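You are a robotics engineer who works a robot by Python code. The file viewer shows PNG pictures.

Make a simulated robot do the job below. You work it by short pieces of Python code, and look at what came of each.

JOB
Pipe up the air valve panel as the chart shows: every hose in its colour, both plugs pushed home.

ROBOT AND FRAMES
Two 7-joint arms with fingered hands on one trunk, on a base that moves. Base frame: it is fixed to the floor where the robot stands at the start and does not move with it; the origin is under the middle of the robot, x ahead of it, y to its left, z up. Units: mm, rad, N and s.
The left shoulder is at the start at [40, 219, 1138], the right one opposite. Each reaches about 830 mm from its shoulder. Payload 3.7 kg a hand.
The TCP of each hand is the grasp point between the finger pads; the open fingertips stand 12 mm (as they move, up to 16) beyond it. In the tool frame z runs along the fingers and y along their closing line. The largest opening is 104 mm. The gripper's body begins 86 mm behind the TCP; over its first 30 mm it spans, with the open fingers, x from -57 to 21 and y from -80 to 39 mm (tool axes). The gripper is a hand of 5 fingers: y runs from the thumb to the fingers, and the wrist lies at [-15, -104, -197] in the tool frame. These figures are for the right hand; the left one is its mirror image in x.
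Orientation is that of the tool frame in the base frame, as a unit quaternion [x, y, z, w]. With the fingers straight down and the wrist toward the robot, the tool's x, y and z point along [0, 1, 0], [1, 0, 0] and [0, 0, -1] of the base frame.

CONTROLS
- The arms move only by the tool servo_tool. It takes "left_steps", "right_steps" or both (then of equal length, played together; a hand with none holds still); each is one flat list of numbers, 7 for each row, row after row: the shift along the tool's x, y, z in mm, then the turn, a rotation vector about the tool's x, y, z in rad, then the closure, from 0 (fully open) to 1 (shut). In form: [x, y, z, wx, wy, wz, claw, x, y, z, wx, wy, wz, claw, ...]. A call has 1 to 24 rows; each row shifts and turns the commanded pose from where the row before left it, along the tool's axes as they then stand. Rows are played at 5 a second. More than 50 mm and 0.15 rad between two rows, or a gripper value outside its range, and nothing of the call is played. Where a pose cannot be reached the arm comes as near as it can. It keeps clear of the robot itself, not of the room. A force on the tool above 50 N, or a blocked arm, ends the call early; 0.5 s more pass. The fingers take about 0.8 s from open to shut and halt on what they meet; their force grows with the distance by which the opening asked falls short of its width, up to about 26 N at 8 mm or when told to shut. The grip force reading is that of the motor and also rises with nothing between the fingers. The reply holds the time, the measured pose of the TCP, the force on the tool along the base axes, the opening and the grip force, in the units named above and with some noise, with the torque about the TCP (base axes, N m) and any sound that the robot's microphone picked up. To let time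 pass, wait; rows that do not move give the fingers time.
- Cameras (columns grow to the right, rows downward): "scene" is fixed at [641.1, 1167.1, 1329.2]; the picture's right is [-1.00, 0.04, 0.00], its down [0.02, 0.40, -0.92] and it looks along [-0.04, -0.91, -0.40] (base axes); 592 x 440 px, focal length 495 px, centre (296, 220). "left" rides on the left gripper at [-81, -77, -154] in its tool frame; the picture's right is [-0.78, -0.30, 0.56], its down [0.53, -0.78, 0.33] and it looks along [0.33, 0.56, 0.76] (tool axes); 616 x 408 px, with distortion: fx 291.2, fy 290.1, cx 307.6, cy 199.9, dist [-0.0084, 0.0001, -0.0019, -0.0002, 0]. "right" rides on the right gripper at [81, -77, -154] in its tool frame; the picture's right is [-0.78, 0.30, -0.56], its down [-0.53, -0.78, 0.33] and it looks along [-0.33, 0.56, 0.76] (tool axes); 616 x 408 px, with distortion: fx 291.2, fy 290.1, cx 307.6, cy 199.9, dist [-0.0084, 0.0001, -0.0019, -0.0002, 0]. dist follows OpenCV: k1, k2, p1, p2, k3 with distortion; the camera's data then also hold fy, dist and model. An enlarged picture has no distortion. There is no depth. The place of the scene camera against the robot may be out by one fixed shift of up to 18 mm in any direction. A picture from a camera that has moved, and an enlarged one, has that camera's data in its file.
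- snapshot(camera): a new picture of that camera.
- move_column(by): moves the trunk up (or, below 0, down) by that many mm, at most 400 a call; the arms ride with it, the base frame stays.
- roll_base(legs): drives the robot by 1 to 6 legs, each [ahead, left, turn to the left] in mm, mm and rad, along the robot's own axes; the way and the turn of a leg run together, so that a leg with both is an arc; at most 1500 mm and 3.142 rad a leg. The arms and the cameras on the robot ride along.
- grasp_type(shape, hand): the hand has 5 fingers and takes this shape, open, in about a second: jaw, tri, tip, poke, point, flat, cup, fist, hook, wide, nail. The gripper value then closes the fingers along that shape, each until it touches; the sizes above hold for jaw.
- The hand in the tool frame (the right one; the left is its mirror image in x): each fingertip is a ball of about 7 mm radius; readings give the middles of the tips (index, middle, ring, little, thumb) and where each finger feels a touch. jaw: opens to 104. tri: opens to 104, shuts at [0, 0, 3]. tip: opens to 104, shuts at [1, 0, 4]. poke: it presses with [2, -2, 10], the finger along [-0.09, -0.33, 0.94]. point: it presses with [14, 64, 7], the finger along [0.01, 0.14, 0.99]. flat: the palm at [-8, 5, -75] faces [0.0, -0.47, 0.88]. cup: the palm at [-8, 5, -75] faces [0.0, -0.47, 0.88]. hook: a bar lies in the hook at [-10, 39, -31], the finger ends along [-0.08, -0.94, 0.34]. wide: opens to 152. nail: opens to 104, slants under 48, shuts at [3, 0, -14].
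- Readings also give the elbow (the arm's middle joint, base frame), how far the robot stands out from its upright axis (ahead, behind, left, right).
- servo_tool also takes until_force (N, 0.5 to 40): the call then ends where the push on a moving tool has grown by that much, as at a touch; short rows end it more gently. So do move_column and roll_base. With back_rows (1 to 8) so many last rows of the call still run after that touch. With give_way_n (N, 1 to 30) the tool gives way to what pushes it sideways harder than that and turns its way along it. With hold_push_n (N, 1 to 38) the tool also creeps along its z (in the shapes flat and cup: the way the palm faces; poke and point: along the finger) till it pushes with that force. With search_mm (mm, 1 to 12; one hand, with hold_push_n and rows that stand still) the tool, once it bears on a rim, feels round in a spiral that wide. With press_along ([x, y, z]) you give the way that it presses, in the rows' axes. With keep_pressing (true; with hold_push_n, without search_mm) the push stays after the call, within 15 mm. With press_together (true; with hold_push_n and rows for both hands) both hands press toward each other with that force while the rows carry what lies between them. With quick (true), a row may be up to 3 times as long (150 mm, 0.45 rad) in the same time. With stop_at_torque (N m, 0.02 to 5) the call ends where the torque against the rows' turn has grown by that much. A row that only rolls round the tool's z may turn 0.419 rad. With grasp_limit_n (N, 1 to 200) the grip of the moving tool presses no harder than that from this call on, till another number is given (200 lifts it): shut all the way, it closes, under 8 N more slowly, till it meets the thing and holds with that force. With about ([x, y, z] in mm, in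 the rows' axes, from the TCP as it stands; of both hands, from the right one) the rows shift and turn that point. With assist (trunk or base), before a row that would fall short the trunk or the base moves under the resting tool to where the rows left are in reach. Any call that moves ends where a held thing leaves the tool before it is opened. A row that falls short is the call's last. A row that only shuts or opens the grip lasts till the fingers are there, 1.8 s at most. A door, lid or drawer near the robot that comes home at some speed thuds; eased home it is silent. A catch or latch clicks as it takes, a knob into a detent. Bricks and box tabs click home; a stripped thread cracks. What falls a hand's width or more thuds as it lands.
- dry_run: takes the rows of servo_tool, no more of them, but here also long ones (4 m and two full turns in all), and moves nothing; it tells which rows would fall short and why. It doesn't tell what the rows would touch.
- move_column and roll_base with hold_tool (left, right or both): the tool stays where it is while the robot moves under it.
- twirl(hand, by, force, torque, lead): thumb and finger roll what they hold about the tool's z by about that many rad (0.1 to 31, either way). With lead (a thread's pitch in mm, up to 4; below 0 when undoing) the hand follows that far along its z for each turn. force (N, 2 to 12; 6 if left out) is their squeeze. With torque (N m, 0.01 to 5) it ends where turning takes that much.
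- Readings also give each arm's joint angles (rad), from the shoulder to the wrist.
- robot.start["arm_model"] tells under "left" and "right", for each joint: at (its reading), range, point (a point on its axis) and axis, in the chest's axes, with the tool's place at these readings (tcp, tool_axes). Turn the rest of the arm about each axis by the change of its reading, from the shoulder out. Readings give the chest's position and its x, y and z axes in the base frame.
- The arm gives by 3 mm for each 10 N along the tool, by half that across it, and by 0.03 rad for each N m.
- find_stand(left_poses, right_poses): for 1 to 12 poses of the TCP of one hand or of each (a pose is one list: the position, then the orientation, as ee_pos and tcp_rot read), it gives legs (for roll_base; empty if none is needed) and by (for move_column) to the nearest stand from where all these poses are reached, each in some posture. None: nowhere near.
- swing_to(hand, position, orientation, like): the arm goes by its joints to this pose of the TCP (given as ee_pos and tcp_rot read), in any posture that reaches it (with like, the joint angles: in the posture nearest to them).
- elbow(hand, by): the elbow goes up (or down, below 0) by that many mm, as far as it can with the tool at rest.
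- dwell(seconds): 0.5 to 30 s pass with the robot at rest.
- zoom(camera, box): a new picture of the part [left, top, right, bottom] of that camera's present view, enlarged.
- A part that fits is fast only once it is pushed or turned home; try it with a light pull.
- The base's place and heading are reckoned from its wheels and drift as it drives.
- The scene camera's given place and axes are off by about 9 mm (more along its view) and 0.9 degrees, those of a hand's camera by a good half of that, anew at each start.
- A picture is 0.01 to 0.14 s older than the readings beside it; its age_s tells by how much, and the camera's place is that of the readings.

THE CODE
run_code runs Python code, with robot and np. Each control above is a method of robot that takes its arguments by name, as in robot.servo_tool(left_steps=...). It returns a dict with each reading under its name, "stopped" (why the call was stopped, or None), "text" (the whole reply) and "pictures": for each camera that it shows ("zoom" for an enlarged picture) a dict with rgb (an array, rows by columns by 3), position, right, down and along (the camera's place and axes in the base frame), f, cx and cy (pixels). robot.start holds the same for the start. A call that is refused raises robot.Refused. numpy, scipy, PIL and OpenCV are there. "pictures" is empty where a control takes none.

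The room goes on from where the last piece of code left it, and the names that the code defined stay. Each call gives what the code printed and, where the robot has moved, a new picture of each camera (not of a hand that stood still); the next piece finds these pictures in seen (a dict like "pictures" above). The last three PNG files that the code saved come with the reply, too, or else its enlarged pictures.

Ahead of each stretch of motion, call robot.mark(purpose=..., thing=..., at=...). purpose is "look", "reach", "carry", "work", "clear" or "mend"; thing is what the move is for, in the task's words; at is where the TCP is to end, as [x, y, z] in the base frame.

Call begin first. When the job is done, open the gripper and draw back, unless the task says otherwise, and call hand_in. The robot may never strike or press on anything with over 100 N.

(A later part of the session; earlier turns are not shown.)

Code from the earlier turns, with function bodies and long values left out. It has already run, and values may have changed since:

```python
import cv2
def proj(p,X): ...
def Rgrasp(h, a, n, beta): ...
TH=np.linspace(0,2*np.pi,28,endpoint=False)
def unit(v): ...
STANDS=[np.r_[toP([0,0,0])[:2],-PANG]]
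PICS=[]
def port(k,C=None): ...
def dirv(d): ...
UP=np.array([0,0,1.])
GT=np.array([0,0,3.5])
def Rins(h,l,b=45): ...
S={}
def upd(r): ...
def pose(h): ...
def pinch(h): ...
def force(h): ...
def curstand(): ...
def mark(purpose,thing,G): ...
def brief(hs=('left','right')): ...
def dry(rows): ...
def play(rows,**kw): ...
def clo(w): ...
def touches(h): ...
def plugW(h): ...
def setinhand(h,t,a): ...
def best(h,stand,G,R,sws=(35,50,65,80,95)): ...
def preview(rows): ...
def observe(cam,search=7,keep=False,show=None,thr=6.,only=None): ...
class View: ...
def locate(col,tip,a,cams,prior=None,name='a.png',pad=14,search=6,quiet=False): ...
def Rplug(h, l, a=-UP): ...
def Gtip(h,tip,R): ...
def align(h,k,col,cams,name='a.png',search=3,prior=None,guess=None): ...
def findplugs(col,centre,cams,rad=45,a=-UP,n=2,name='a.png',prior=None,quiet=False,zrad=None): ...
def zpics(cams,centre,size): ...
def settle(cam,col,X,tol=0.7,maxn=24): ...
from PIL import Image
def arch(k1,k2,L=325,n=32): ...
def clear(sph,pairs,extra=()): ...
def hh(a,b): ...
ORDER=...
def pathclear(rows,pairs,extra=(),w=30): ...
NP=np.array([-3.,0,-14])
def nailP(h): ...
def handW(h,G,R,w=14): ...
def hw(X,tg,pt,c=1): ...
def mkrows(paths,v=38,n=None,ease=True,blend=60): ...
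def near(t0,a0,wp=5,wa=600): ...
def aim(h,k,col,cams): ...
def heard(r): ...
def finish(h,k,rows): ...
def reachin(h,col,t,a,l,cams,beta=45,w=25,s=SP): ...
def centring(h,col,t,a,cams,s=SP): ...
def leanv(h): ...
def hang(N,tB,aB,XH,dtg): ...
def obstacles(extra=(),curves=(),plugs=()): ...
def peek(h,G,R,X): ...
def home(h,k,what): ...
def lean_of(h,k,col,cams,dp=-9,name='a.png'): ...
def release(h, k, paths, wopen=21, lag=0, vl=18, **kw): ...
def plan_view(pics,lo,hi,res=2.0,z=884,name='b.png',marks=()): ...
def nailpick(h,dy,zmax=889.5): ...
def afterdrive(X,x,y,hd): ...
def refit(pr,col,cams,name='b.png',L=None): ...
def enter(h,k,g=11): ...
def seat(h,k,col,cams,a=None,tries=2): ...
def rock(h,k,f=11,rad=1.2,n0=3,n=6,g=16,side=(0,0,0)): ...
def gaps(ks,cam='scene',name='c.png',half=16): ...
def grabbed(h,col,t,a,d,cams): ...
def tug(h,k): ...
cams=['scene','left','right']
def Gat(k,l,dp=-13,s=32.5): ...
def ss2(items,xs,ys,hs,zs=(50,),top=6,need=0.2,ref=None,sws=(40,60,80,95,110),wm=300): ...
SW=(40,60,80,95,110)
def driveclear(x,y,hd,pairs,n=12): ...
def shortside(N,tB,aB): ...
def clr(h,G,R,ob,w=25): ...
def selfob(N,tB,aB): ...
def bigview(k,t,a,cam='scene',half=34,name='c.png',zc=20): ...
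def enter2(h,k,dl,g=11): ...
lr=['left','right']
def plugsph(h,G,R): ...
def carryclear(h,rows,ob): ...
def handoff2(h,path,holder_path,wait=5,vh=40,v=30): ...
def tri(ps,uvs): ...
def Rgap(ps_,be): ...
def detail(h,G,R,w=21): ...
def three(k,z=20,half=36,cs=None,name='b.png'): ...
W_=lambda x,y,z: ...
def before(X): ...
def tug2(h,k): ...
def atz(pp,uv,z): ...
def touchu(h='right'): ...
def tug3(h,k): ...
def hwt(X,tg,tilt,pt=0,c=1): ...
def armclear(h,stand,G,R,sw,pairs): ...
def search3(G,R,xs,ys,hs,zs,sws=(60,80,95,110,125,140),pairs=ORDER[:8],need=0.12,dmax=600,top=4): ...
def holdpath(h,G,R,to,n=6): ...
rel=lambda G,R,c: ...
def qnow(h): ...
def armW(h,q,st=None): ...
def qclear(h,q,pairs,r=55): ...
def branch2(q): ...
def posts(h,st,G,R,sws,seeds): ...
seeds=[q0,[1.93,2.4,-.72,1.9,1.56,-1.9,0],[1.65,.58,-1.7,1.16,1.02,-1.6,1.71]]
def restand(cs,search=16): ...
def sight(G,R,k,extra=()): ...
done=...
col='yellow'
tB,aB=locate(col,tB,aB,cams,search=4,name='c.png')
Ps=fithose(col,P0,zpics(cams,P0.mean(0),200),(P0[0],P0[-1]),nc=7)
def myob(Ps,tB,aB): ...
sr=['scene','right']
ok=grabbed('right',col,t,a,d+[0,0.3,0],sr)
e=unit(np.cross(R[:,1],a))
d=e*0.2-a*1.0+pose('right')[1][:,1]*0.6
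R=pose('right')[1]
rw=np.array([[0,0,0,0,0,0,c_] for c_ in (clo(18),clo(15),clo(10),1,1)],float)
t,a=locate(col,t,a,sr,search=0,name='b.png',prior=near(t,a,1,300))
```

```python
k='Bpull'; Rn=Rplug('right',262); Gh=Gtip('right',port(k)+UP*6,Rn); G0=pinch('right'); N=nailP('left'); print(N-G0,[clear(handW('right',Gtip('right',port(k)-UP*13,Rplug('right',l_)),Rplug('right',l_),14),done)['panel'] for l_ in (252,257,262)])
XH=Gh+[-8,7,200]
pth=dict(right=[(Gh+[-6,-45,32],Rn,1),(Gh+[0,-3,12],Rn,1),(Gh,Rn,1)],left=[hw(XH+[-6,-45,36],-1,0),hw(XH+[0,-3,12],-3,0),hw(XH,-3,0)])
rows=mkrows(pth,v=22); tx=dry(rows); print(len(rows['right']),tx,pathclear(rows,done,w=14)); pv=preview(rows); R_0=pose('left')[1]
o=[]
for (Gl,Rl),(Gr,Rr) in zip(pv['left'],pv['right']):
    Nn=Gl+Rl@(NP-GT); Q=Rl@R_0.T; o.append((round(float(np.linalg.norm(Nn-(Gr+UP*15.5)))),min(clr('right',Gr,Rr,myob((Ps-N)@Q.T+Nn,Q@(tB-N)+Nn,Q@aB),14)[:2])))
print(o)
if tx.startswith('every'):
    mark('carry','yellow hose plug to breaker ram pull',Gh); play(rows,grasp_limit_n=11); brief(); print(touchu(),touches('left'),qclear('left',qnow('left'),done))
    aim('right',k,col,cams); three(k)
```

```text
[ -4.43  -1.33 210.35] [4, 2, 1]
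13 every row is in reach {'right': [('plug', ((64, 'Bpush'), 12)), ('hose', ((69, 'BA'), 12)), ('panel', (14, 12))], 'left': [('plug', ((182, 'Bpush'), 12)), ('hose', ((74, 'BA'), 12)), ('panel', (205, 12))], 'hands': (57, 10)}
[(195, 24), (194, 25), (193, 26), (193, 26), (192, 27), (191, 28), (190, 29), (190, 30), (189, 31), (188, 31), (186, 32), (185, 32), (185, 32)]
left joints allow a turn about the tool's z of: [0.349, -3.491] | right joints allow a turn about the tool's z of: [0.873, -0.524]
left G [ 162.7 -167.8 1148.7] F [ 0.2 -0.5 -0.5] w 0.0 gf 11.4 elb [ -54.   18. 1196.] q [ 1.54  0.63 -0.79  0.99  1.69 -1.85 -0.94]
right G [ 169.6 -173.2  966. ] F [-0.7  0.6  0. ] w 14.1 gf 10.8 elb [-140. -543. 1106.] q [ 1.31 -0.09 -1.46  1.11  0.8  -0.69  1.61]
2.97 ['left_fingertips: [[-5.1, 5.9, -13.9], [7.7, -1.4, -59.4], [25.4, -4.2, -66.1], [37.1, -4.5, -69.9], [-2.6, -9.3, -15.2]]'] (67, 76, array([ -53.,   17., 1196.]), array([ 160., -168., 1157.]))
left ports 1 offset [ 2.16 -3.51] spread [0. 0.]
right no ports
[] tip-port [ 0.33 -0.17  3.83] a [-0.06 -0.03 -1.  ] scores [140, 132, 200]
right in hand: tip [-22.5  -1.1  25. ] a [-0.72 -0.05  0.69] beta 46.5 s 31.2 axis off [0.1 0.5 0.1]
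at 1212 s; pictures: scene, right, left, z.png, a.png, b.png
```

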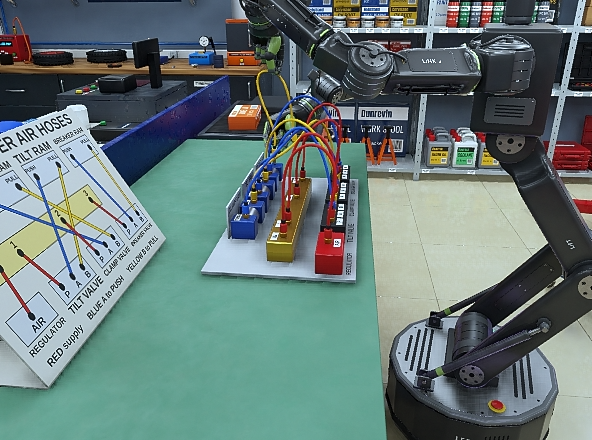

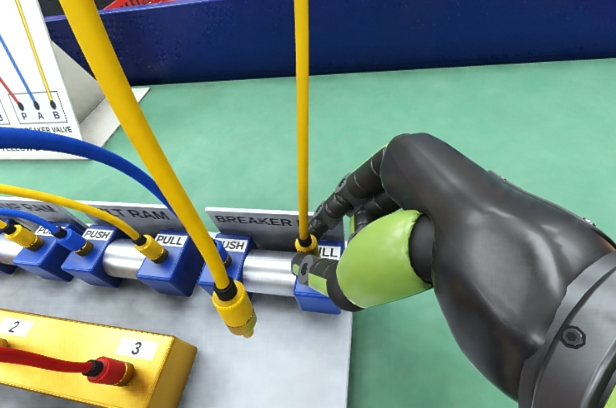

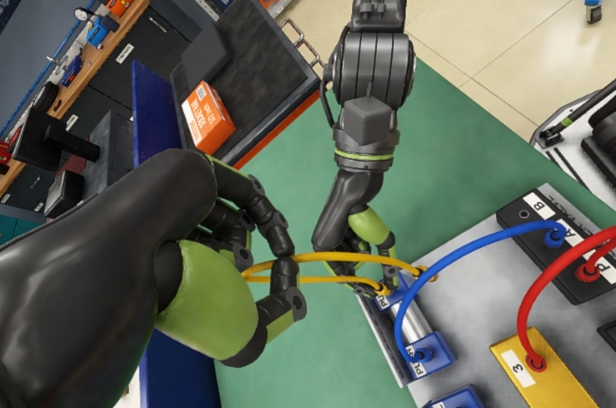

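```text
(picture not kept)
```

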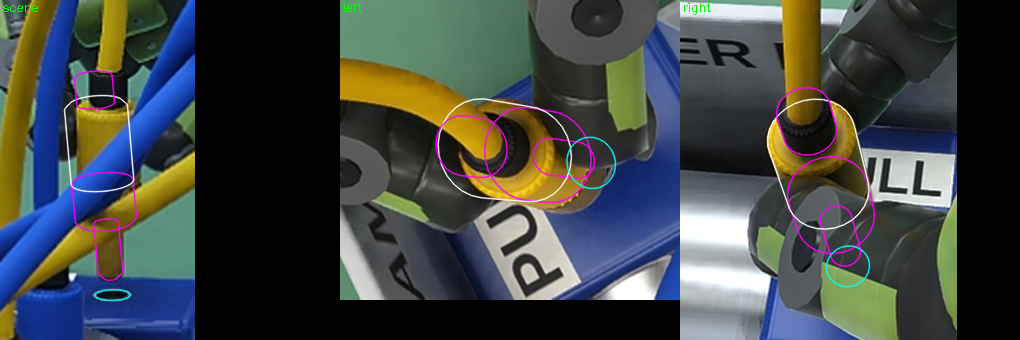

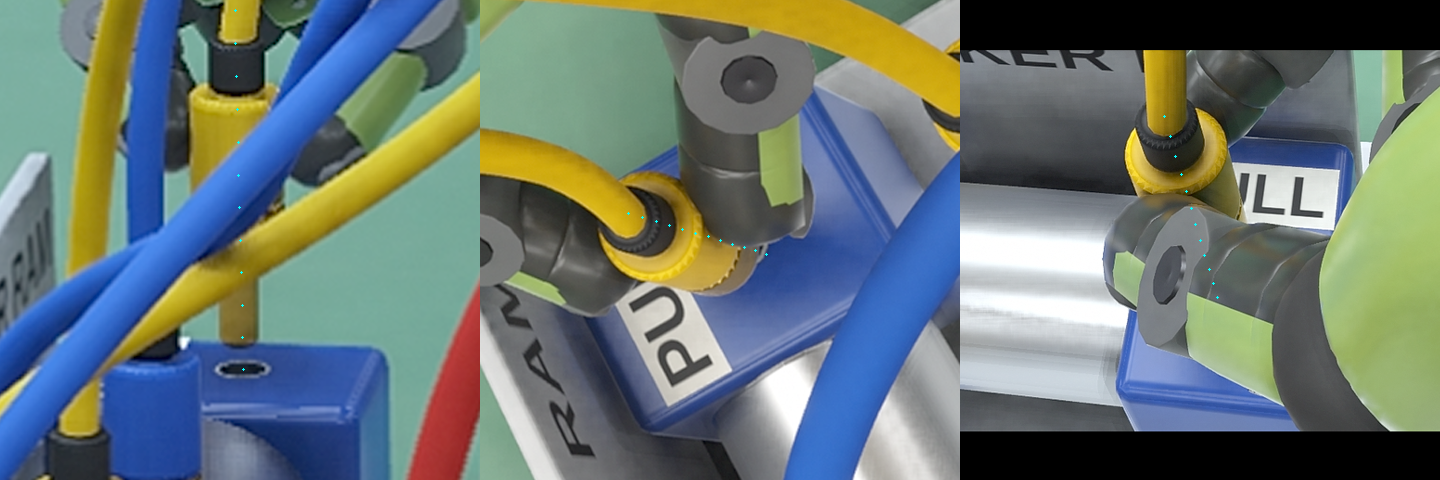

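```python
X=port(k); ims=[]
for c in ('left','right'):
    p=zpics([c],X+UP*10,75)[0]; res=7; g=np.arange(38,-38,-1/res); Q=np.stack(np.broadcast_arrays(X[0]+g[:,None],X[1]+g[None,:],X[2]),-1).astype(float)
    uv=proj(p,Q.reshape(-1,3)).reshape(len(g),len(g),2).astype(np.float32); im=cv2.remap(np.ascontiguousarray(p['rgb']),uv[...,0],uv[...,1],cv2.INTER_CUBIC); im=(255*(im/255.)**0.6).astype(np.uint8)
    for v in range(-30,31,10): i=int((38-v)*res); im[i,::6]=255; im[::6,i]=255
    ims.append(im); print(c,p['position'].round(1))
Image.fromarray(np.hstack(ims)).save('b.png')
n0_=len(PICS); pl=zpics(['left'],X+UP*20,70)[0]; v=View(pl,col,*plugW('right'),True,1,14)
```

```text
left [  79.6  -89.2 1300.7]
right [  81.8 -211.  1133.9]
at 1212 s; pictures: b.png
```

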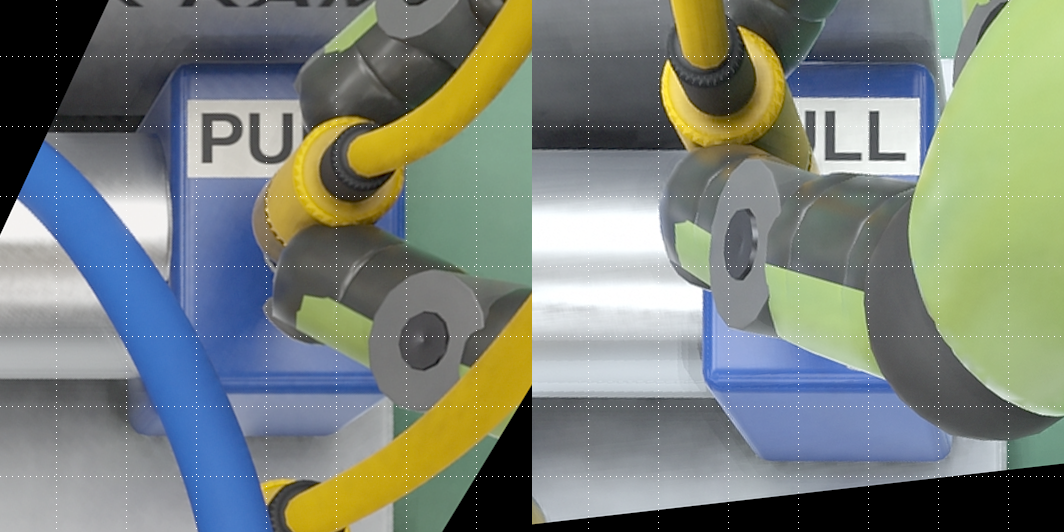

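```python
STANDS[-1]=STANDS[-1]+np.array([-0.9,3.3,0]); 
setinhand('right',port(k)+[0.5,2.3,4.5],unit([0.0,-0.025,-1]))
mark('work','yellow hose plug into breaker ram pull',port(k)+UP*19)
enter('right',k,g=12); three(k,z=16); print(touchu())
```

```text
right in hand: tip [-22.5   0.   24.1] a [-0.72  0.    0.7 ] beta 45.9 s 30.5 axis off [-0.6 -0.1 -0.6]
enter False [ 0.4  0.5 -2.5] [-1.  -0.6  1.9] w 12.5 gf 12.3 right_touch: [[2.1, 8.1, 4.1], -, -, -, [0.6, -5.6, 2.4]]
3.25
at 1214 s; pictures: scene, right, b.png
```

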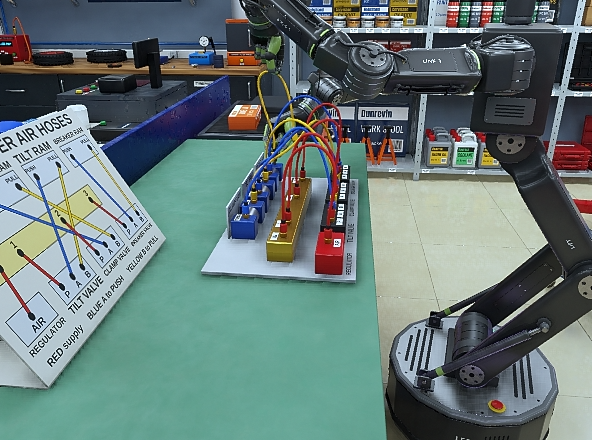

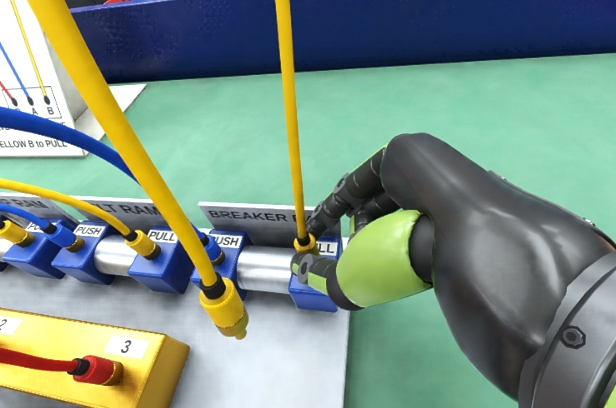

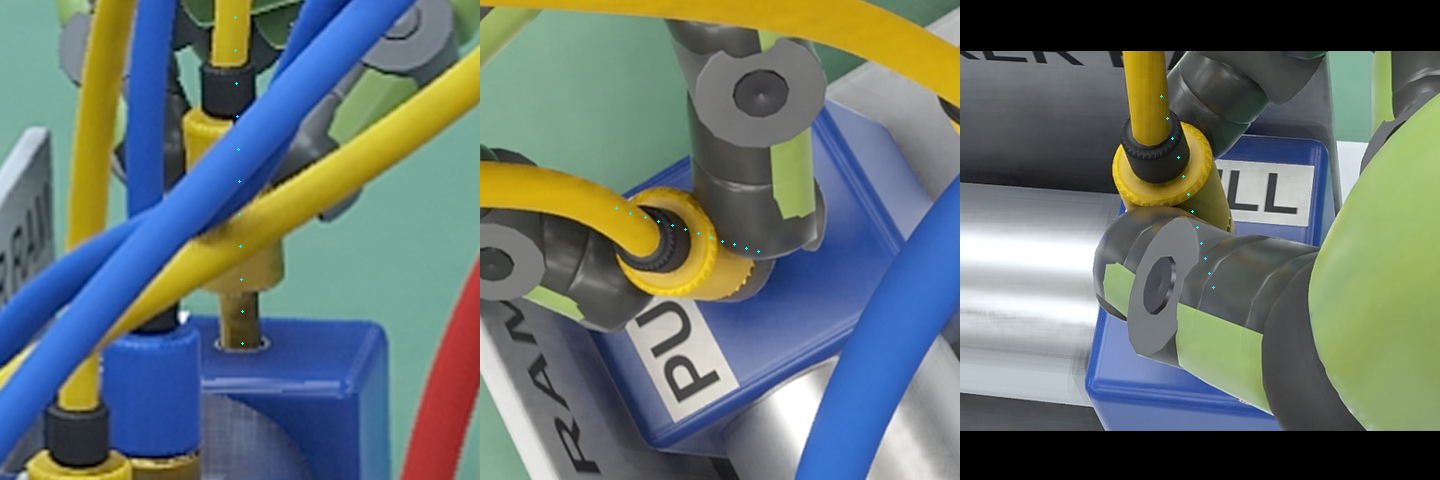

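```python
ok=rock('right',k,f=13,g=17,side=(-1.0,-1.6,0),n0=4,n=6,rad=0.9); print(ok,touchu(),force('left').round(1)); three(k,z=12)
```

```text
rock None [ 1.   1.3 18.2] [ 1.6 -1.1  9. ] ['heard: snap'] w 11.9 gf 16.7 right_touch: [[1.6, 8.5, 3.5], -, -, -, [1.3, -4.6, 1.8]]
True 2.9 [-0.6 -0.5  0.3]
at 1216 s; pictures: scene, right, b.png
```

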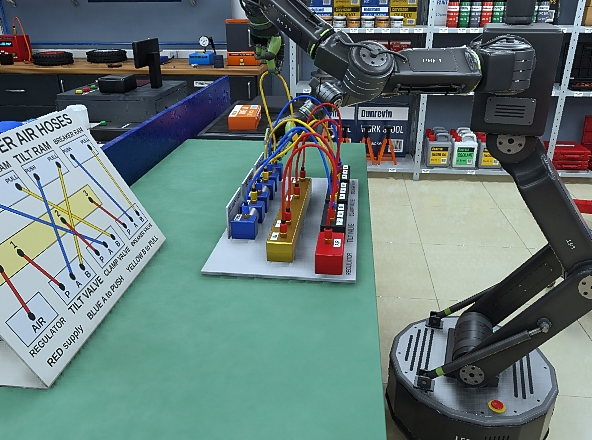

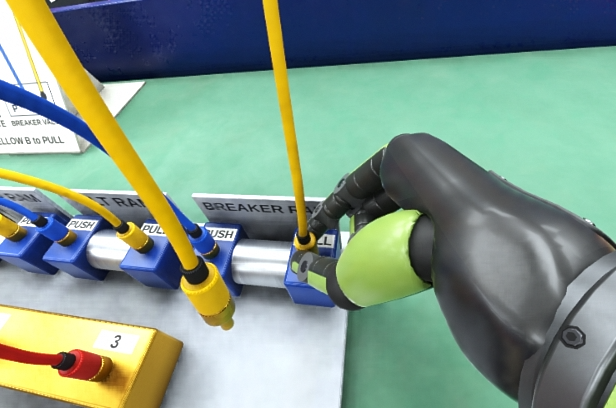

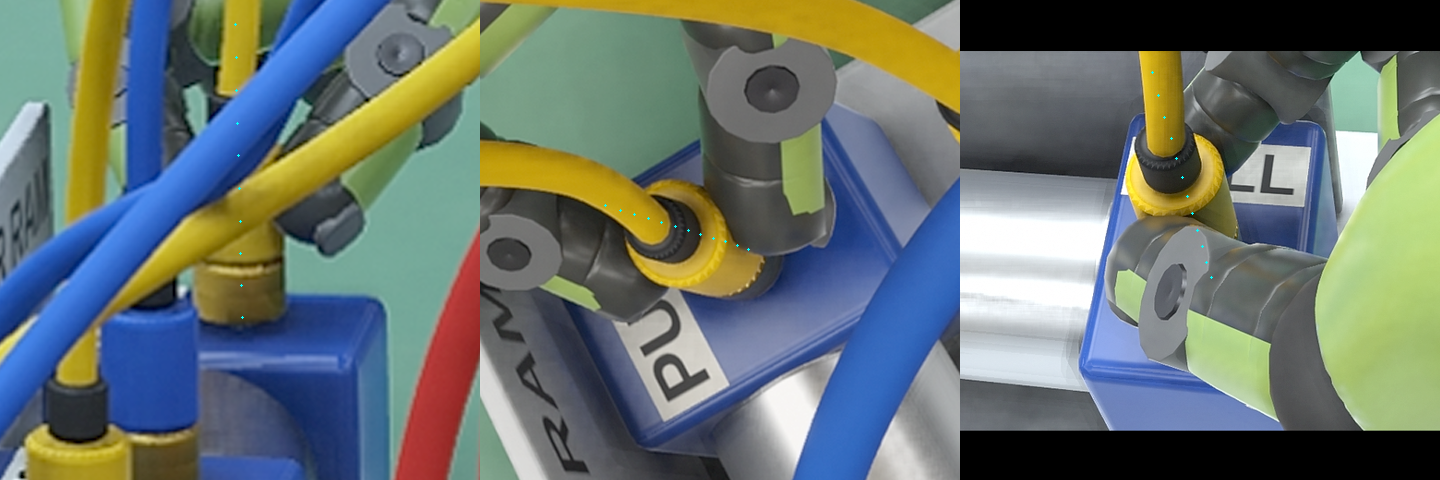

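```python
def collar(k,cam='scene',half=13,sz=420,n=3):
    X=port(k)+UP*5; acc=0
    for i in range(n):
        p=zpics([cam],X,30)[0]; u=proj(p,X); s=p['f']/np.linalg.norm(X-p['position'])*half; h_=sz/2; M=np.array([[h_/s,0,h_-u[0]*h_/s],[0,h_/s,h_-u[1]*h_/s]])
        acc=acc+cv2.warpAffine(p['rgb'],M,(sz,sz),flags=cv2.INTER_CUBIC).astype(float)/n
    im=(255*(np.clip(acc,0,255)/255.)**0.6).astype(np.uint8)
    for z in (0,9.3):
        q=proj(p,port(k)+UP*z+6.8*np.c_[np.cos(TH),np.sin(TH),0*TH])@M[:,:2].T+M[:,2]
        for x in q[::2]: cv2.circle(im,(int(round(x[0])),int(round(x[1]))),1,(0,255,255),-1)
    return im
Image.fromarray(np.hstack([collar(x) for x in ('Bpull','Bpush','Tpull')])).save('c.png'); print(force('right'),touches('right'))
```

```text
[ 1.63 -1.12  9.  ] ['right_fingertips: [[1.2, 11.6, 4.0], [-8.9, -3.0, -59.3], [-24.2, -3.9, -66.2], [-37.1, -4.2, -69.7], [0.8, -10.2, 1.8]]', 'right_touch: [[1.6, 8.5, 3.5], -, -, -, [1.3, -4.6, 1.8]]']
at 1216 s; pictures: c.png
```

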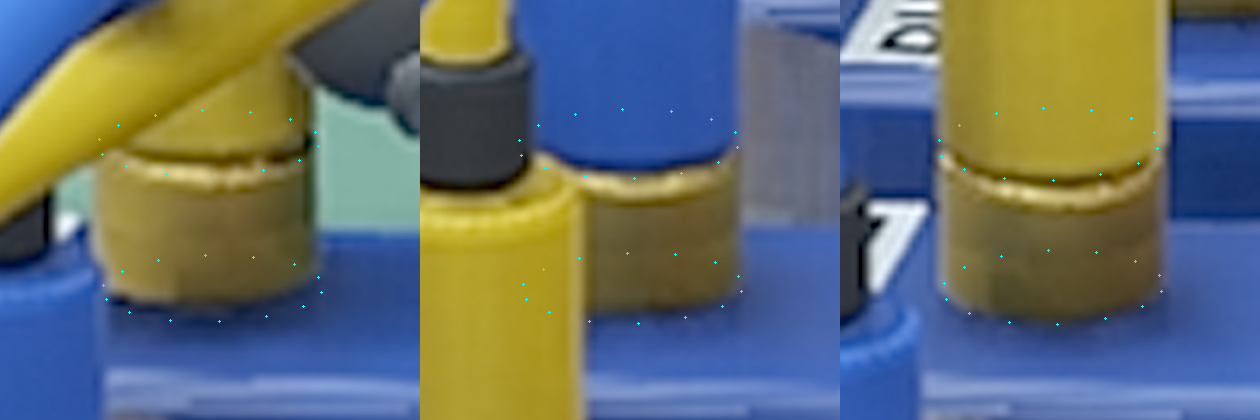

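```python
ok=rock('right',k,f=14,g=18,side=(-0.3,-0.9,0),n0=3,n=6,rad=0.9); print(ok,touchu())
Image.fromarray(np.hstack([collar(x) for x in ('Bpull','Bpush','Tpull')])).save('c.png')
```

```text
rock None [-0.9  0.8 17. ] [ 1.4 -0.5 14.6] [] w 11.8 gf 18.5 right_touch: [[1.2, 8.5, 4.0], -, -, -, [1.8, -5.9, 2.2]]
False 3.25
at 1219 s; pictures: scene, c.png
```

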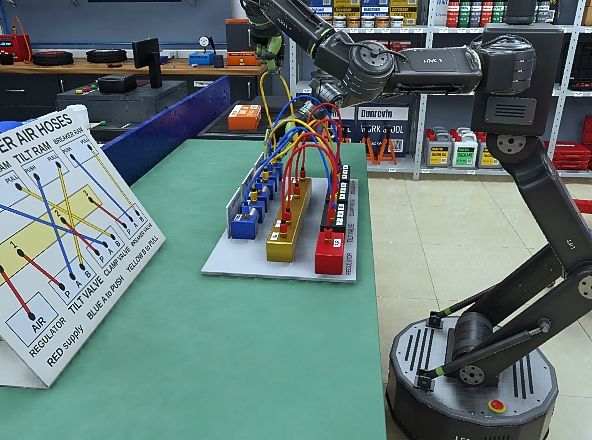

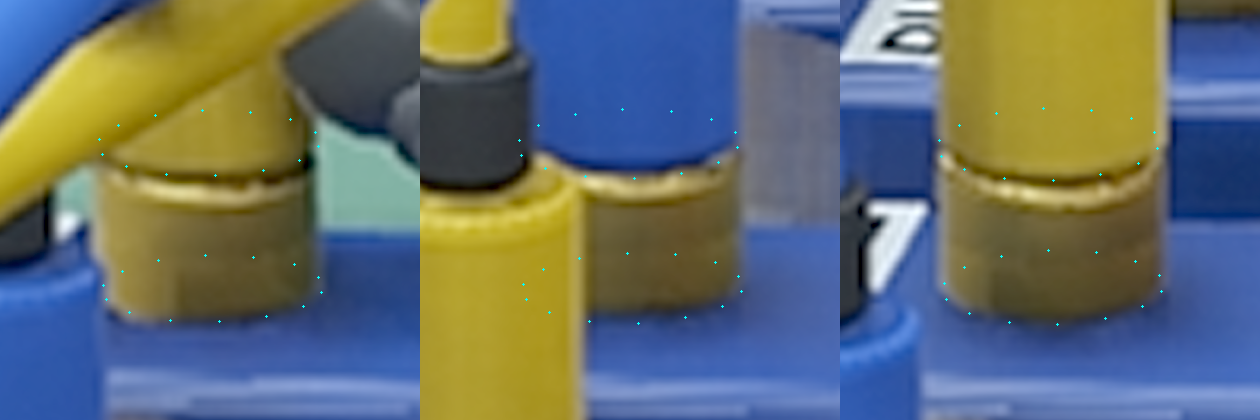

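```python
tug3('right',k); Image.fromarray(np.hstack([collar(x) for x in ('Bpull','Bpush','Tpull')])).save('c.png')
N=nailP('left'); R=pose('left')[1]
(tB,aB,_),=findplugs(col,N+[-50,10,-153],['right','left'],rad=25,n=1,a=[-.17,0,-1],name='b.png')
for XH,tg in (([95,-205,1152],5),([90,-200,1150],15),([100,-215,1155],10)):
    XH=np.array(XH,float); G2,a2=hang(N,tB,aB,XH,tg+3); print(XH,tg,'taut %.0f'%np.linalg.norm(XH-port('Bpull')-UP*33),G2.round(),a2.round(2),best('left',curstand(),*hw(XH,tg,0)[:2],SW))
    longside=[port('Bpull')+UP*33,port('Bpull')+[0,-2,85],port('Bpull')+[-10,-10,150],XH+[30,3,-15],XH]; ob_l=obstacles(curves=[longside],plugs=[(port('Bpull')-UP*13,-UP)])
    for l in (262,272,282):
        R_=Rgrasp('right',a2,dirv(l),np.radians(44)); print('   ',l,clr('right',G2,R_,ob_l),best('right',curstand(),G2,R_,SW),hh(handW('right',G2,R_),handW('left',*hw(XH,tg,0)[:2])))
```

```text
pull [-1.8 -0.9 17.2] [1.6 1.8 0.3] []
G [ 113.2 -150.8 1012. ] tip [ 107.3 -150.4  981.6] a [-0.19  0.01 -0.98] scores [471, 186] coarse 2.51
[  95. -205. 1152.] 5 taut 204 [  49. -200. 1001.] [-0.19 -0.02 -0.98] (0.62, 80)
    262 [67, 72, 68] (0.53, 80) 65
    272 [69, 74, 69] (0.55, 80) 57
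    282 [69, 77, 69] (0.56, 80) 49
[  90. -200. 1150.] 15 taut 203 [  44. -203.  999.] [-0.18 -0.05 -0.98] (0.7, 95)
    262 [68, 71, 66] (0.53, 80) 72
    272 [70, 74, 66] (0.56, 80) 65
    282 [73, 76, 67] (0.56, 80) 57
[ 100. -215. 1155.] 10 taut 207 [  54. -214. 1004.] [-0.19 -0.03 -0.98] (0.65, 80)
    262 [81, 86, 74] (0.56, 95) 69
    272 [80, 88, 75] (0.58, 80) 61
    282 [73, 91, 76] (0.58, 80) 53
at 1221 s; pictures: scene, c.png, b.png
```

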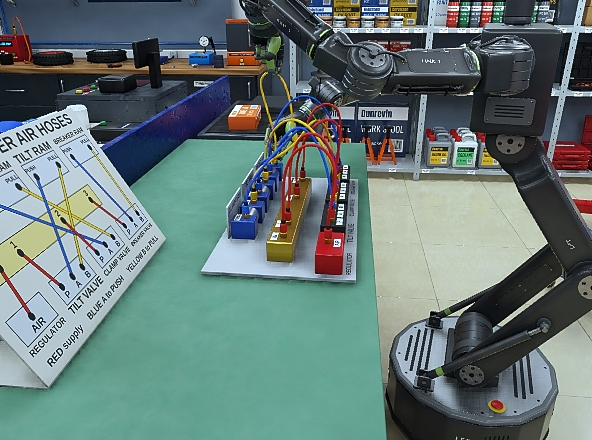

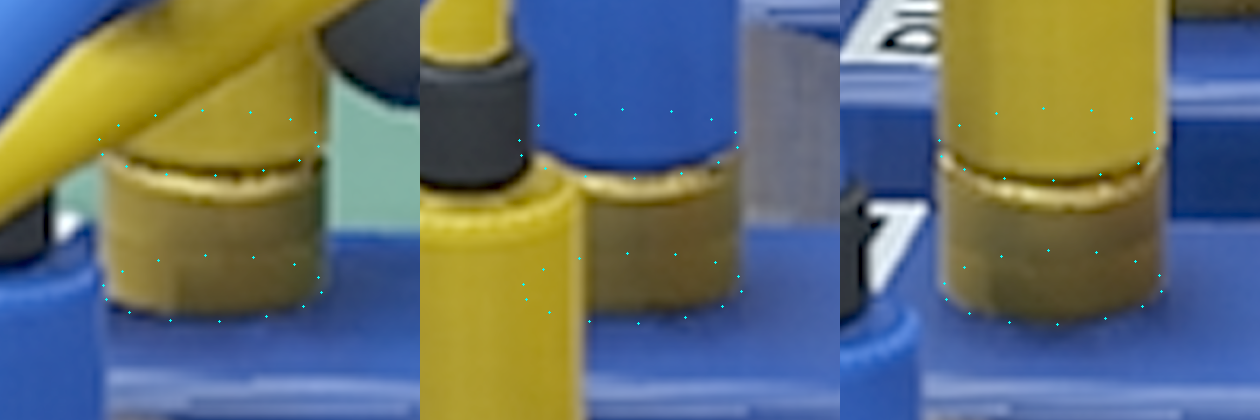

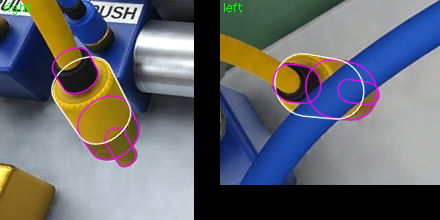

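```python
R=pose('right')[1]; rw=np.zeros((3,7)); rw[0,:3]=R.T@UP*2.0; rw[:,6]=1
r=play({'right':rw}); print('pull',force('right').round(1),(pinch('right')-port(k)).round(1),heard(r),touchu())
Image.fromarray(np.hstack([collar(x) for x in ('Bpull','Bpush','Tpull')])).save('c.png')
```

```text
pull [ 0.7 -0.3 -1.5] [-1.  -0.8 21.3] [] 4.28
at 1223 s; pictures: scene, right, c.png
```

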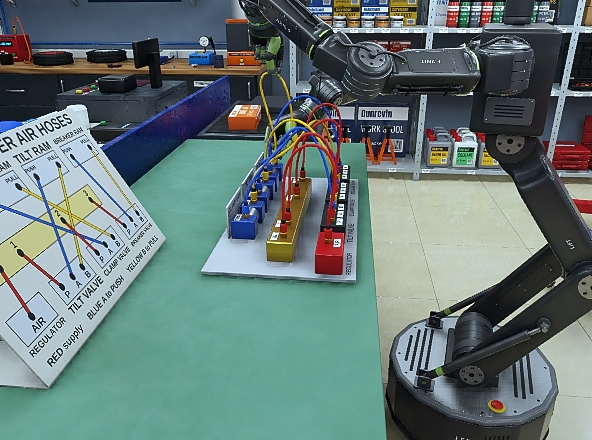

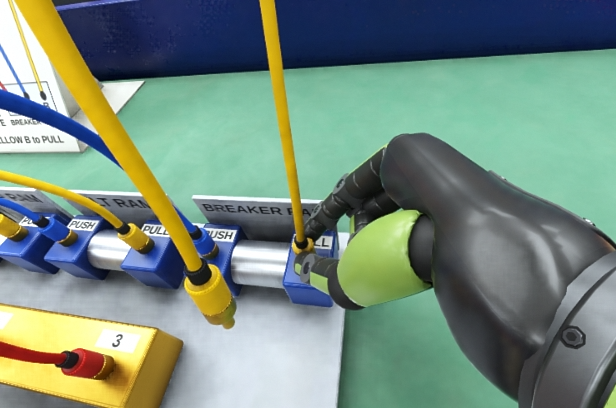

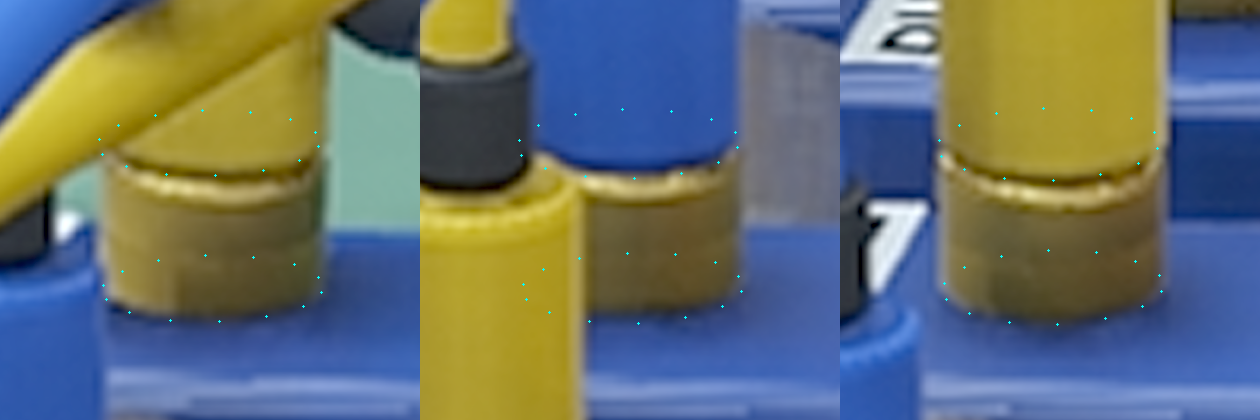

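```python
XH=np.array([100,-212,1155.]); G2,a2=hang(N,tB,aB,XH,13); l=272; R2=Rgrasp('right',a2,dirv(l),np.radians(44)); back=unit(-R2[:,2]+dirv(l)*0.8); G0=pinch('right'); R0=pose('right')[1]
pr=[(G0+[-4,-36,18],R0,clo(19)),(np.array([125,-280,1005.]),Rins('right',266),clo(25)),(G2+back*70+[12,0,0],R2,clo(25)),(G2+back*42,R2,clo(25))]
rows=release('right','Bpull',dict(right=pr,left=[hw(XH,10,0)]),wopen=19,lag=5,vl=12,v=24)
pv=preview(rows); R_0=pose('left')[1]; o=[]
for (Gl,Rl),(Gr,Rr) in zip(pv['left'],pv['right']):
    Nn=Gl+Rl@(NP-GT); Q=Rl@R_0.T; o.append(min(clr('right',Gr,Rr,selfob(Nn,Q@(tB-N)+Nn,Q@aB))[:2]))
print(o)
if rows is not None and min(o)>15:
    mark('reach','yellow hose plug for BB',G2); finish('right','Bpull',rows); print(qclear('left',qnow('left'),done))
    settle('right',col,G2); (t,a,_),=findplugs(col,G2,['right','left'],rad=25,n=1,a=a2,name='b.png')
```

```text
16 every row is in reach {'right': [('plug', ((0, 'Bpull'), 0)), ('hose', ((66, 'BA'), 0)), ('panel', (2, 0))], 'left': [('plug', ((169, 'Bpull'), 9)), ('hose', ((56, 'BA'), 11)), ('panel', (204, 0))], 'hands': (64, 0)}
[32, 32, 35, 47, 60, 72, 85, 94, 95, 88, 79, 63, 42, 33, 31, 31]
left joints allow a turn about the tool's z of: [1.047, -3.491] | right joints allow a turn about the tool's z of: [1.92, -0.524]
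right G [  55.2 -249.  1021.8] F [0.6 0.5 0.6] w 23.0 gf 0.0 elb [-164. -654. 1160.] q [ 1.47  0.29 -1.48  1.64  1.23 -0.86  1.51]
left G [ 104.3 -213.2 1137.6] F [ 1.2 -0.7 -0.4] w 0.0 gf 11.5 elb [ -71.   52. 1162.] q [ 1.4   0.73 -0.75  1.49  1.66 -1.68 -0.43]
(43, 64, array([ -68.,   50., 1162.]), array([ 102., -214., 1145.]))
settle [0.2 0.3]
G [  55.  -205.8  999.7] tip [  49.3 -206.7  969.2] a [-0.18 -0.03 -0.98] scores [419, 353] coarse 4.05
at 1229 s; pictures: scene, right, left, b.png
```

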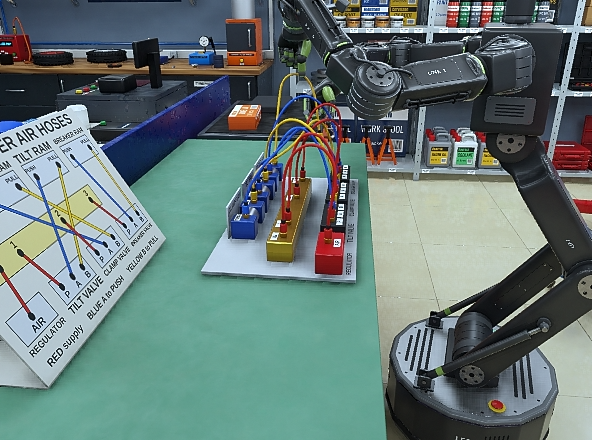

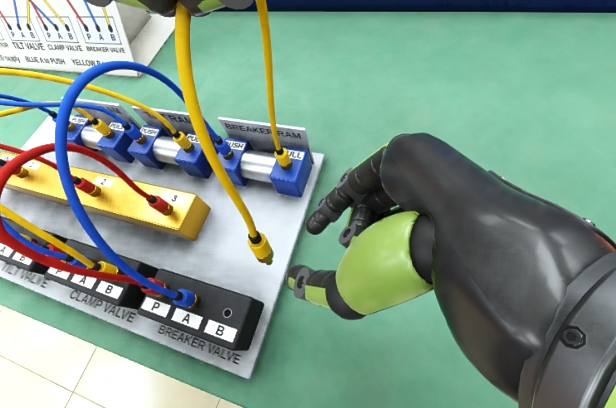

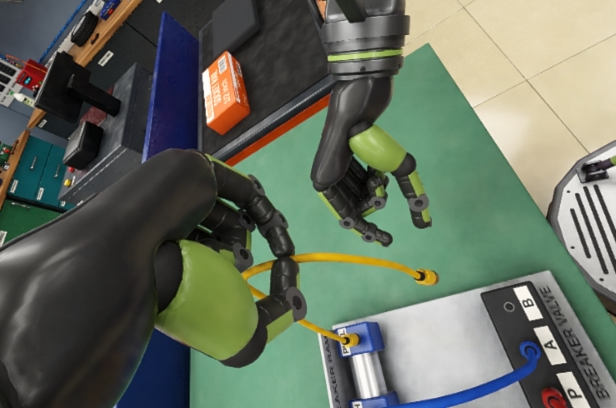

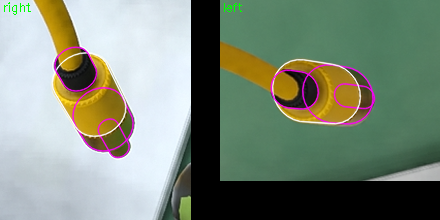

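```python
print(observe('right',6,only=['BB'],thr=4.5),observe('left',6,only=['BB'],thr=4.5))
t,a,d=reachin('right',col,t,a,l,lr,s=32.5,beta=44); Image.fromarray(zpics(['left'],pinch('right'),70)[0]['rgb']).save('c.png')
print(observe('right',6,only=['BB'],thr=4.5))
```

```text
right ports 1 offset [1.   2.01] spread [0. 0.]
left ports 1 offset [1.4  3.11] spread [0. 0.]
{'BB': array([1.  , 2.01, 0.  ])} {'BB': array([1.4 , 3.11, 0.  ])}
right joints allow a turn about the tool's z of: [1.222, -0.524]
right G [  57.3 -206.2 1002.2] F [ 0.5 -0.4  0.9] w 23.0 gf 0.1 elb [-147. -617. 1153.] q [ 1.46  0.16 -1.52  1.57  1.17 -0.83  1.57]
tip [  49.  -206.8  968.4] a [-0.2  -0.01 -0.98] G [  55.1 -206.4  998.8] az 183 scores [295, 237]
stereo offsets lateral -0.1 y -1.5 along 2.3
right offset lateral -0.5 y -1.7 along 2.2 a [-0.17 -0.04 -0.98] score 296
['right_fingertips: [[0.0, 18.7, 4.6], [-7.5, -4.6, -46.5], [-25.2, -6.3, -56.3], [-36.3, -8.0, -62.1], [0.6, -19.4, 3.0]]']
d [-1.3  0.2 -1.4]
right ports 1 offset [1.79 1.6 ] spread [0. 0.]
{'BB': array([1.79, 1.6 , 0.  ])}
at 1230 s; pictures: scene, right, a.png, c.png, z.png
```

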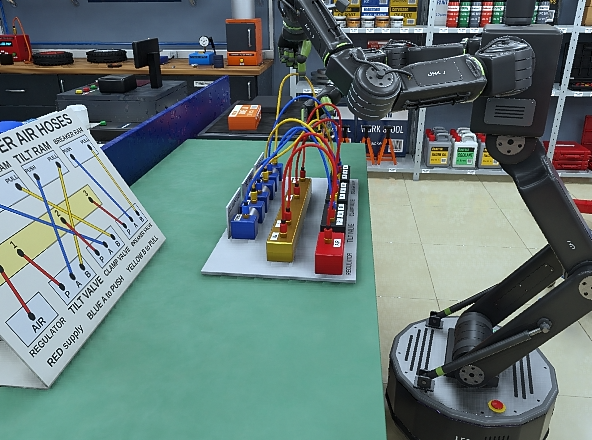

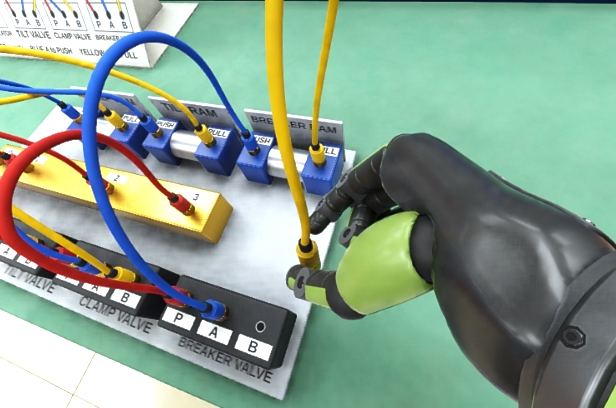

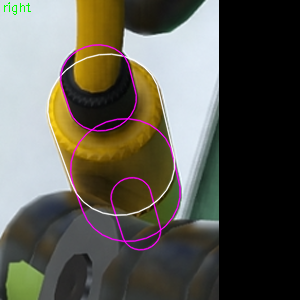

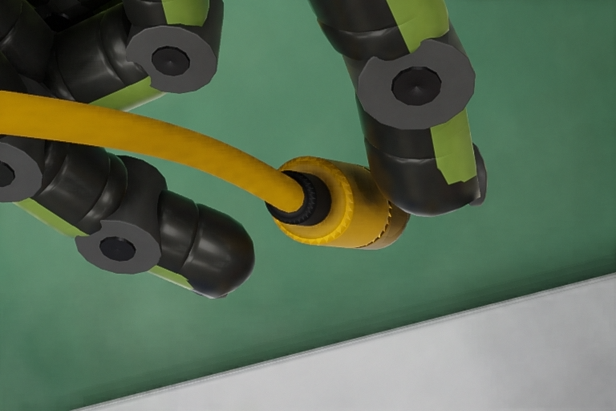

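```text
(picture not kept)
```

```python
R=pose('right')[1]; e=unit(np.cross(R[:,1],a)); d2=d-e*(d@e)-e*0.4; print(d2.round(2))
ok=grabbed('right',col,t,a,d2,lr); print(ok,touchu(),S['right_finger_force'],S['right_grip_width']); Image.fromarray(zpics(['left'],pinch('right'),70)[0]['rgb']).save('c.png')
```

```text
[-1.24 -0.46 -1.36]
right joints allow a turn about the tool's z of: [1.222, -0.524]
right G [  55.4 -206.5 1001. ] F [ 0.1 -0.3  0.4] w 12.9 gf 10.2 elb [-148. -620. 1151.] q [ 1.46  0.17 -1.52  1.57  1.17 -0.83  1.57]
['right_fingertips: [[0.7, 11.3, 2.8], [-7.4, -3.2, -55.6], [-24.6, -6.1, -64.4], [-36.1, -7.1, -69.8], [0.7, -11.9, 2.3]]', 'right_touch: [[0.1, 6.6, 2.7], -, -, -, [0.8, -6.8, 1.6]]']
tip [  50.8 -207.4  968.7] a [-0.18 -0.03 -0.98] G [  56.3 -206.5  999.2] az 189 scores [248, 217]
right in hand: tip [-22.5   1.4  27. ] a [-0.69  0.01  0.72] beta 43.6 s 32.5 axis off [-0.   1.2 -0. ]
True 1.84 10.2 12.9
at 1232 s; pictures: scene, right, b.png, c.png
```

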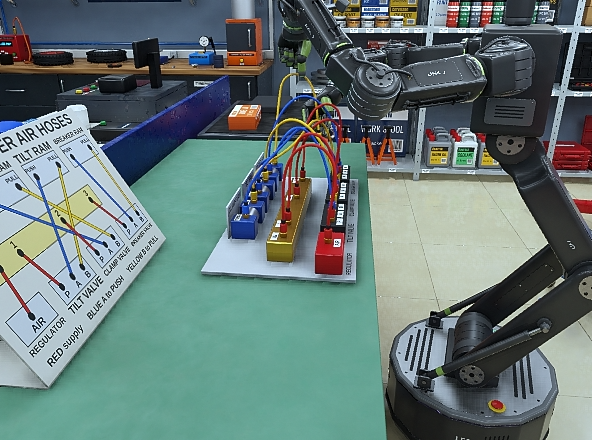

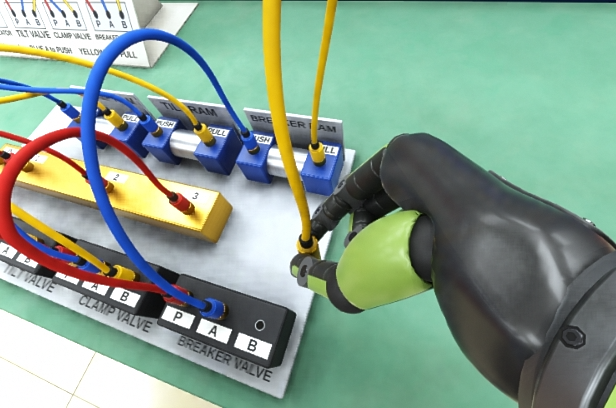

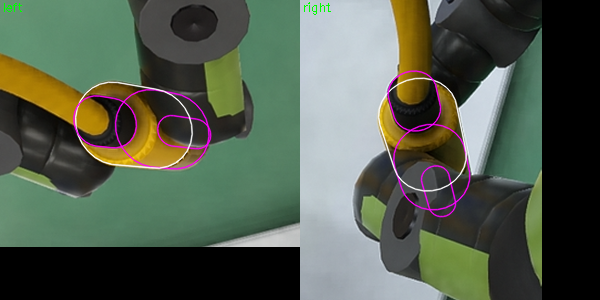

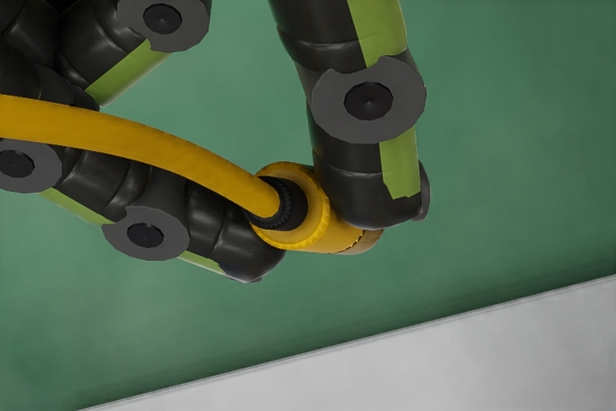

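```python
us=[]
for i in range(2): upd(robot.dwell(seconds=0.5)); us.append((touchu(),S['right_finger_force'],S['right_grip_width']))
print(us)
k='BB'; STANDS[-1]=STANDS[-1]-np.array([1.4,1.8,0]); A0=arch('BB','Bpull',378)
for X,tg,pt in (([-65,-50,1145],38,28),([-60,-70,1155],38,25),([-50,-80,1165],30,22),([-70,-100,1150],45,25)):
    G_,R_,_=hw(X,tg,pt); o=[x for x in posts('left',curstand(),G_,R_,(60,80),seeds[1:]) if x[1][0]>0]
    print(X,tg,pt,peek('left',G_,R_,port(k)+UP*10),sight(G_,R_,k,[A0]),clear(handW('left',G_,R_),ORDER),best('left',curstand(),G_,R_,SW),hh(handW('left',G_,R_),handW('right',*Gat(k,272,dp=6))))
for l_ in (266,272,278): print(l_,clear(handW('right',*Gat(k,l_),14),done,extra=['Bpull']),best('right',curstand(),*Gat(k,l_),SW))
```

```text
[(2.33, 10.5, 12.9), (2.47, 10.2, 12.9)]
[-65, -50, 1145] 38 28 az 139 el 47 dist 401 u 0.39 v 0.22 [28, 28, 29] {'plug': (160, 'CB'), 'hose': (94, 'BP'), 'panel': 204} (0.2, 40) 137
[-60, -70, 1155] 38 25 az 142 el 51 dist 400 u 0.38 v 0.25 [26, 26, 27] {'plug': (169, 'CB'), 'hose': (89, 'BP'), 'panel': 214} (0.18, 40) 120
[-50, -80, 1165] 30 22 az 138 el 53 dist 404 u 0.35 v 0.27 [24, 25, 26] {'plug': (175, 'CB'), 'hose': (87, 'BP'), 'panel': 223} (0.3, 60) 113
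[-70, -100, 1150] 45 25 az 153 el 51 dist 388 u 0.35 v 0.30 [24, 25, 26] {'plug': (168, 'BP'), 'hose': (88, 'BP'), 'panel': 212} (0.02, 60) 90
266 {'plug': (25, 'BA'), 'hose': (31, 'BA'), 'panel': 14} (0.53, 80)
272 {'plug': (25, 'BA'), 'hose': (32, 'BA'), 'panel': 14} (0.55, 80)
278 {'plug': (24, 'BA'), 'hose': (31, 'BA'), 'panel': 14} (0.57, 80)
at 1233 s; pictures: scene
```

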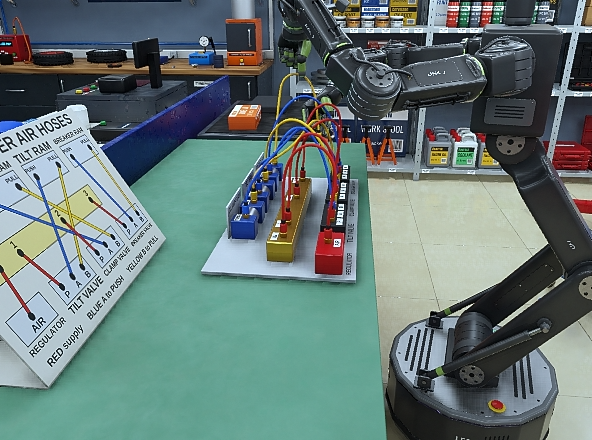

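```python
Xv=[-30,-72,1165]; G_,R_,_=hw(Xv,22,22); print(peek('left',G_,R_,port(k)+UP*10),sight(G_,R_,k,[A0]),clear(handW('left',G_,R_),ORDER),best('left',curstand(),G_,R_,SW))
Rn=Rplug('right',272); Gh=Gtip('right',port(k)+UP*6,Rn); N=nailP('left')
rows=handoff2('right',[(Gh+[14,-8,22],Rn,1),(Gh+[0,0,9],Rn,1),(Gh,Rn,1)],[hw(N+[0,6,34],10,2,clo(32)),hw([40,-135,1196],16,13,clo(24)),hw(Xv,22,22,clo(22))],wait=4,vh=32,v=13)
if rows is not None:
    mark('carry','yellow hose plug to BB',Gh); play(rows,grasp_limit_n=12); brief(); print(touchu(),qclear('left',qnow('left'),done))
    t,a=align('right',k,col,lr,search=4); setinhand('right',t,a); three(k)
```

```text
az 129 el 54 dist 403 u 0.37 v 0.27 [23, 24, 25] {'plug': (168, 'CB'), 'hose': (78, 'BP'), 'panel': 220} (0.46, 60)
13 every row is in reach {'left': [('plug', ((168, 'CB'), 10)), ('hose', ((59, 'BA'), 0)), ('panel', (212, 0))], 'right': [('plug', ((25, 'BA'), 12)), ('hose', ((30, 'BA'), 12)), ('panel', (33, 12))], 'hands': (61, 0)}
left joints allow a turn about the tool's z of: [2.793, -1.047] | right joints allow a turn about the tool's z of: [2.094, -6.283]
left G [ -26.   -77.4 1149.3] F [ 1.2  0.  -0.2] w 21.7 gf 0.1 elb [-341.  217. 1254.] q [ 0.84  1.87 -0.6   2.07  2.59 -0.92 -0.87]
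right G [   0.4 -173.5  970.1] F [0.7 0.5 0.6] w 12.5 gf 11.9 elb [-155. -616. 1107.] q [ 1.32  0.15 -1.57  1.81  0.61 -0.9   1.94]
3.89 (162, 80, array([-336.,  216., 1254.]), array([ -26.,  -79., 1155.]))
right no ports
['left ring 8.7 [-0.4 -0.2]'] tip-port [-1.91  1.73  8.93] a [-0.07  0.07 -0.99] scores [355, 204]
right in hand: tip [-18.3  -1.9  27.6] a [-0.63 -0.06  0.77] beta 39.3 s 30.3 axis off [ 0.8 -0.   0.7]
at 1238 s; pictures: scene, right, left, z.png, a.png, b.png
```

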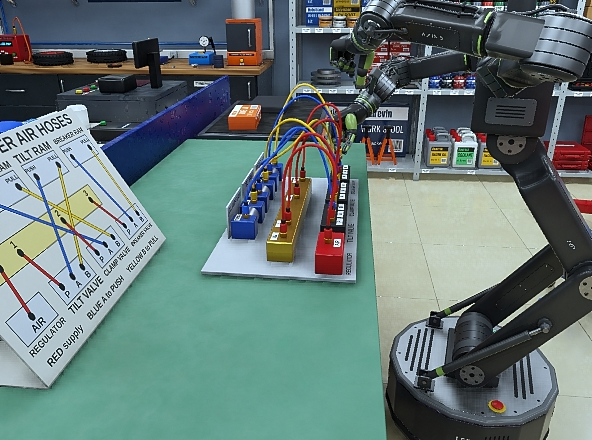

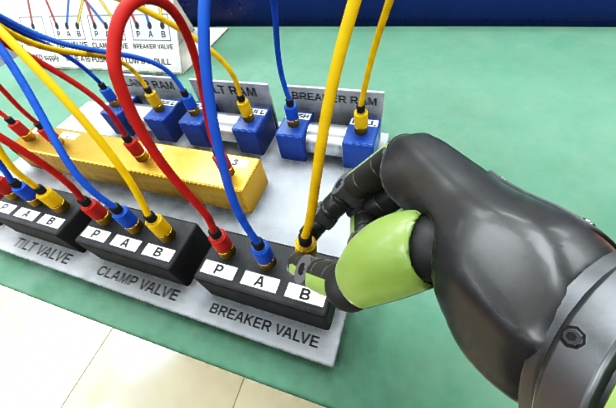

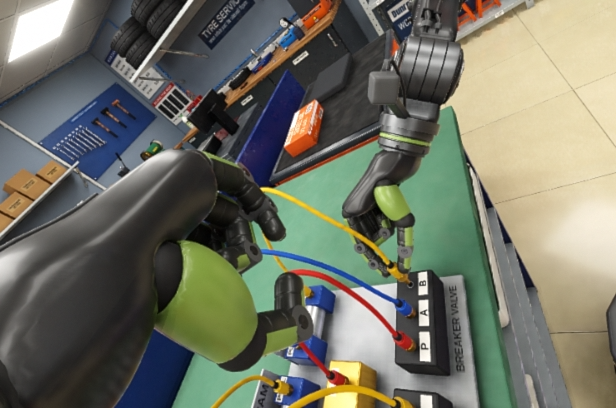

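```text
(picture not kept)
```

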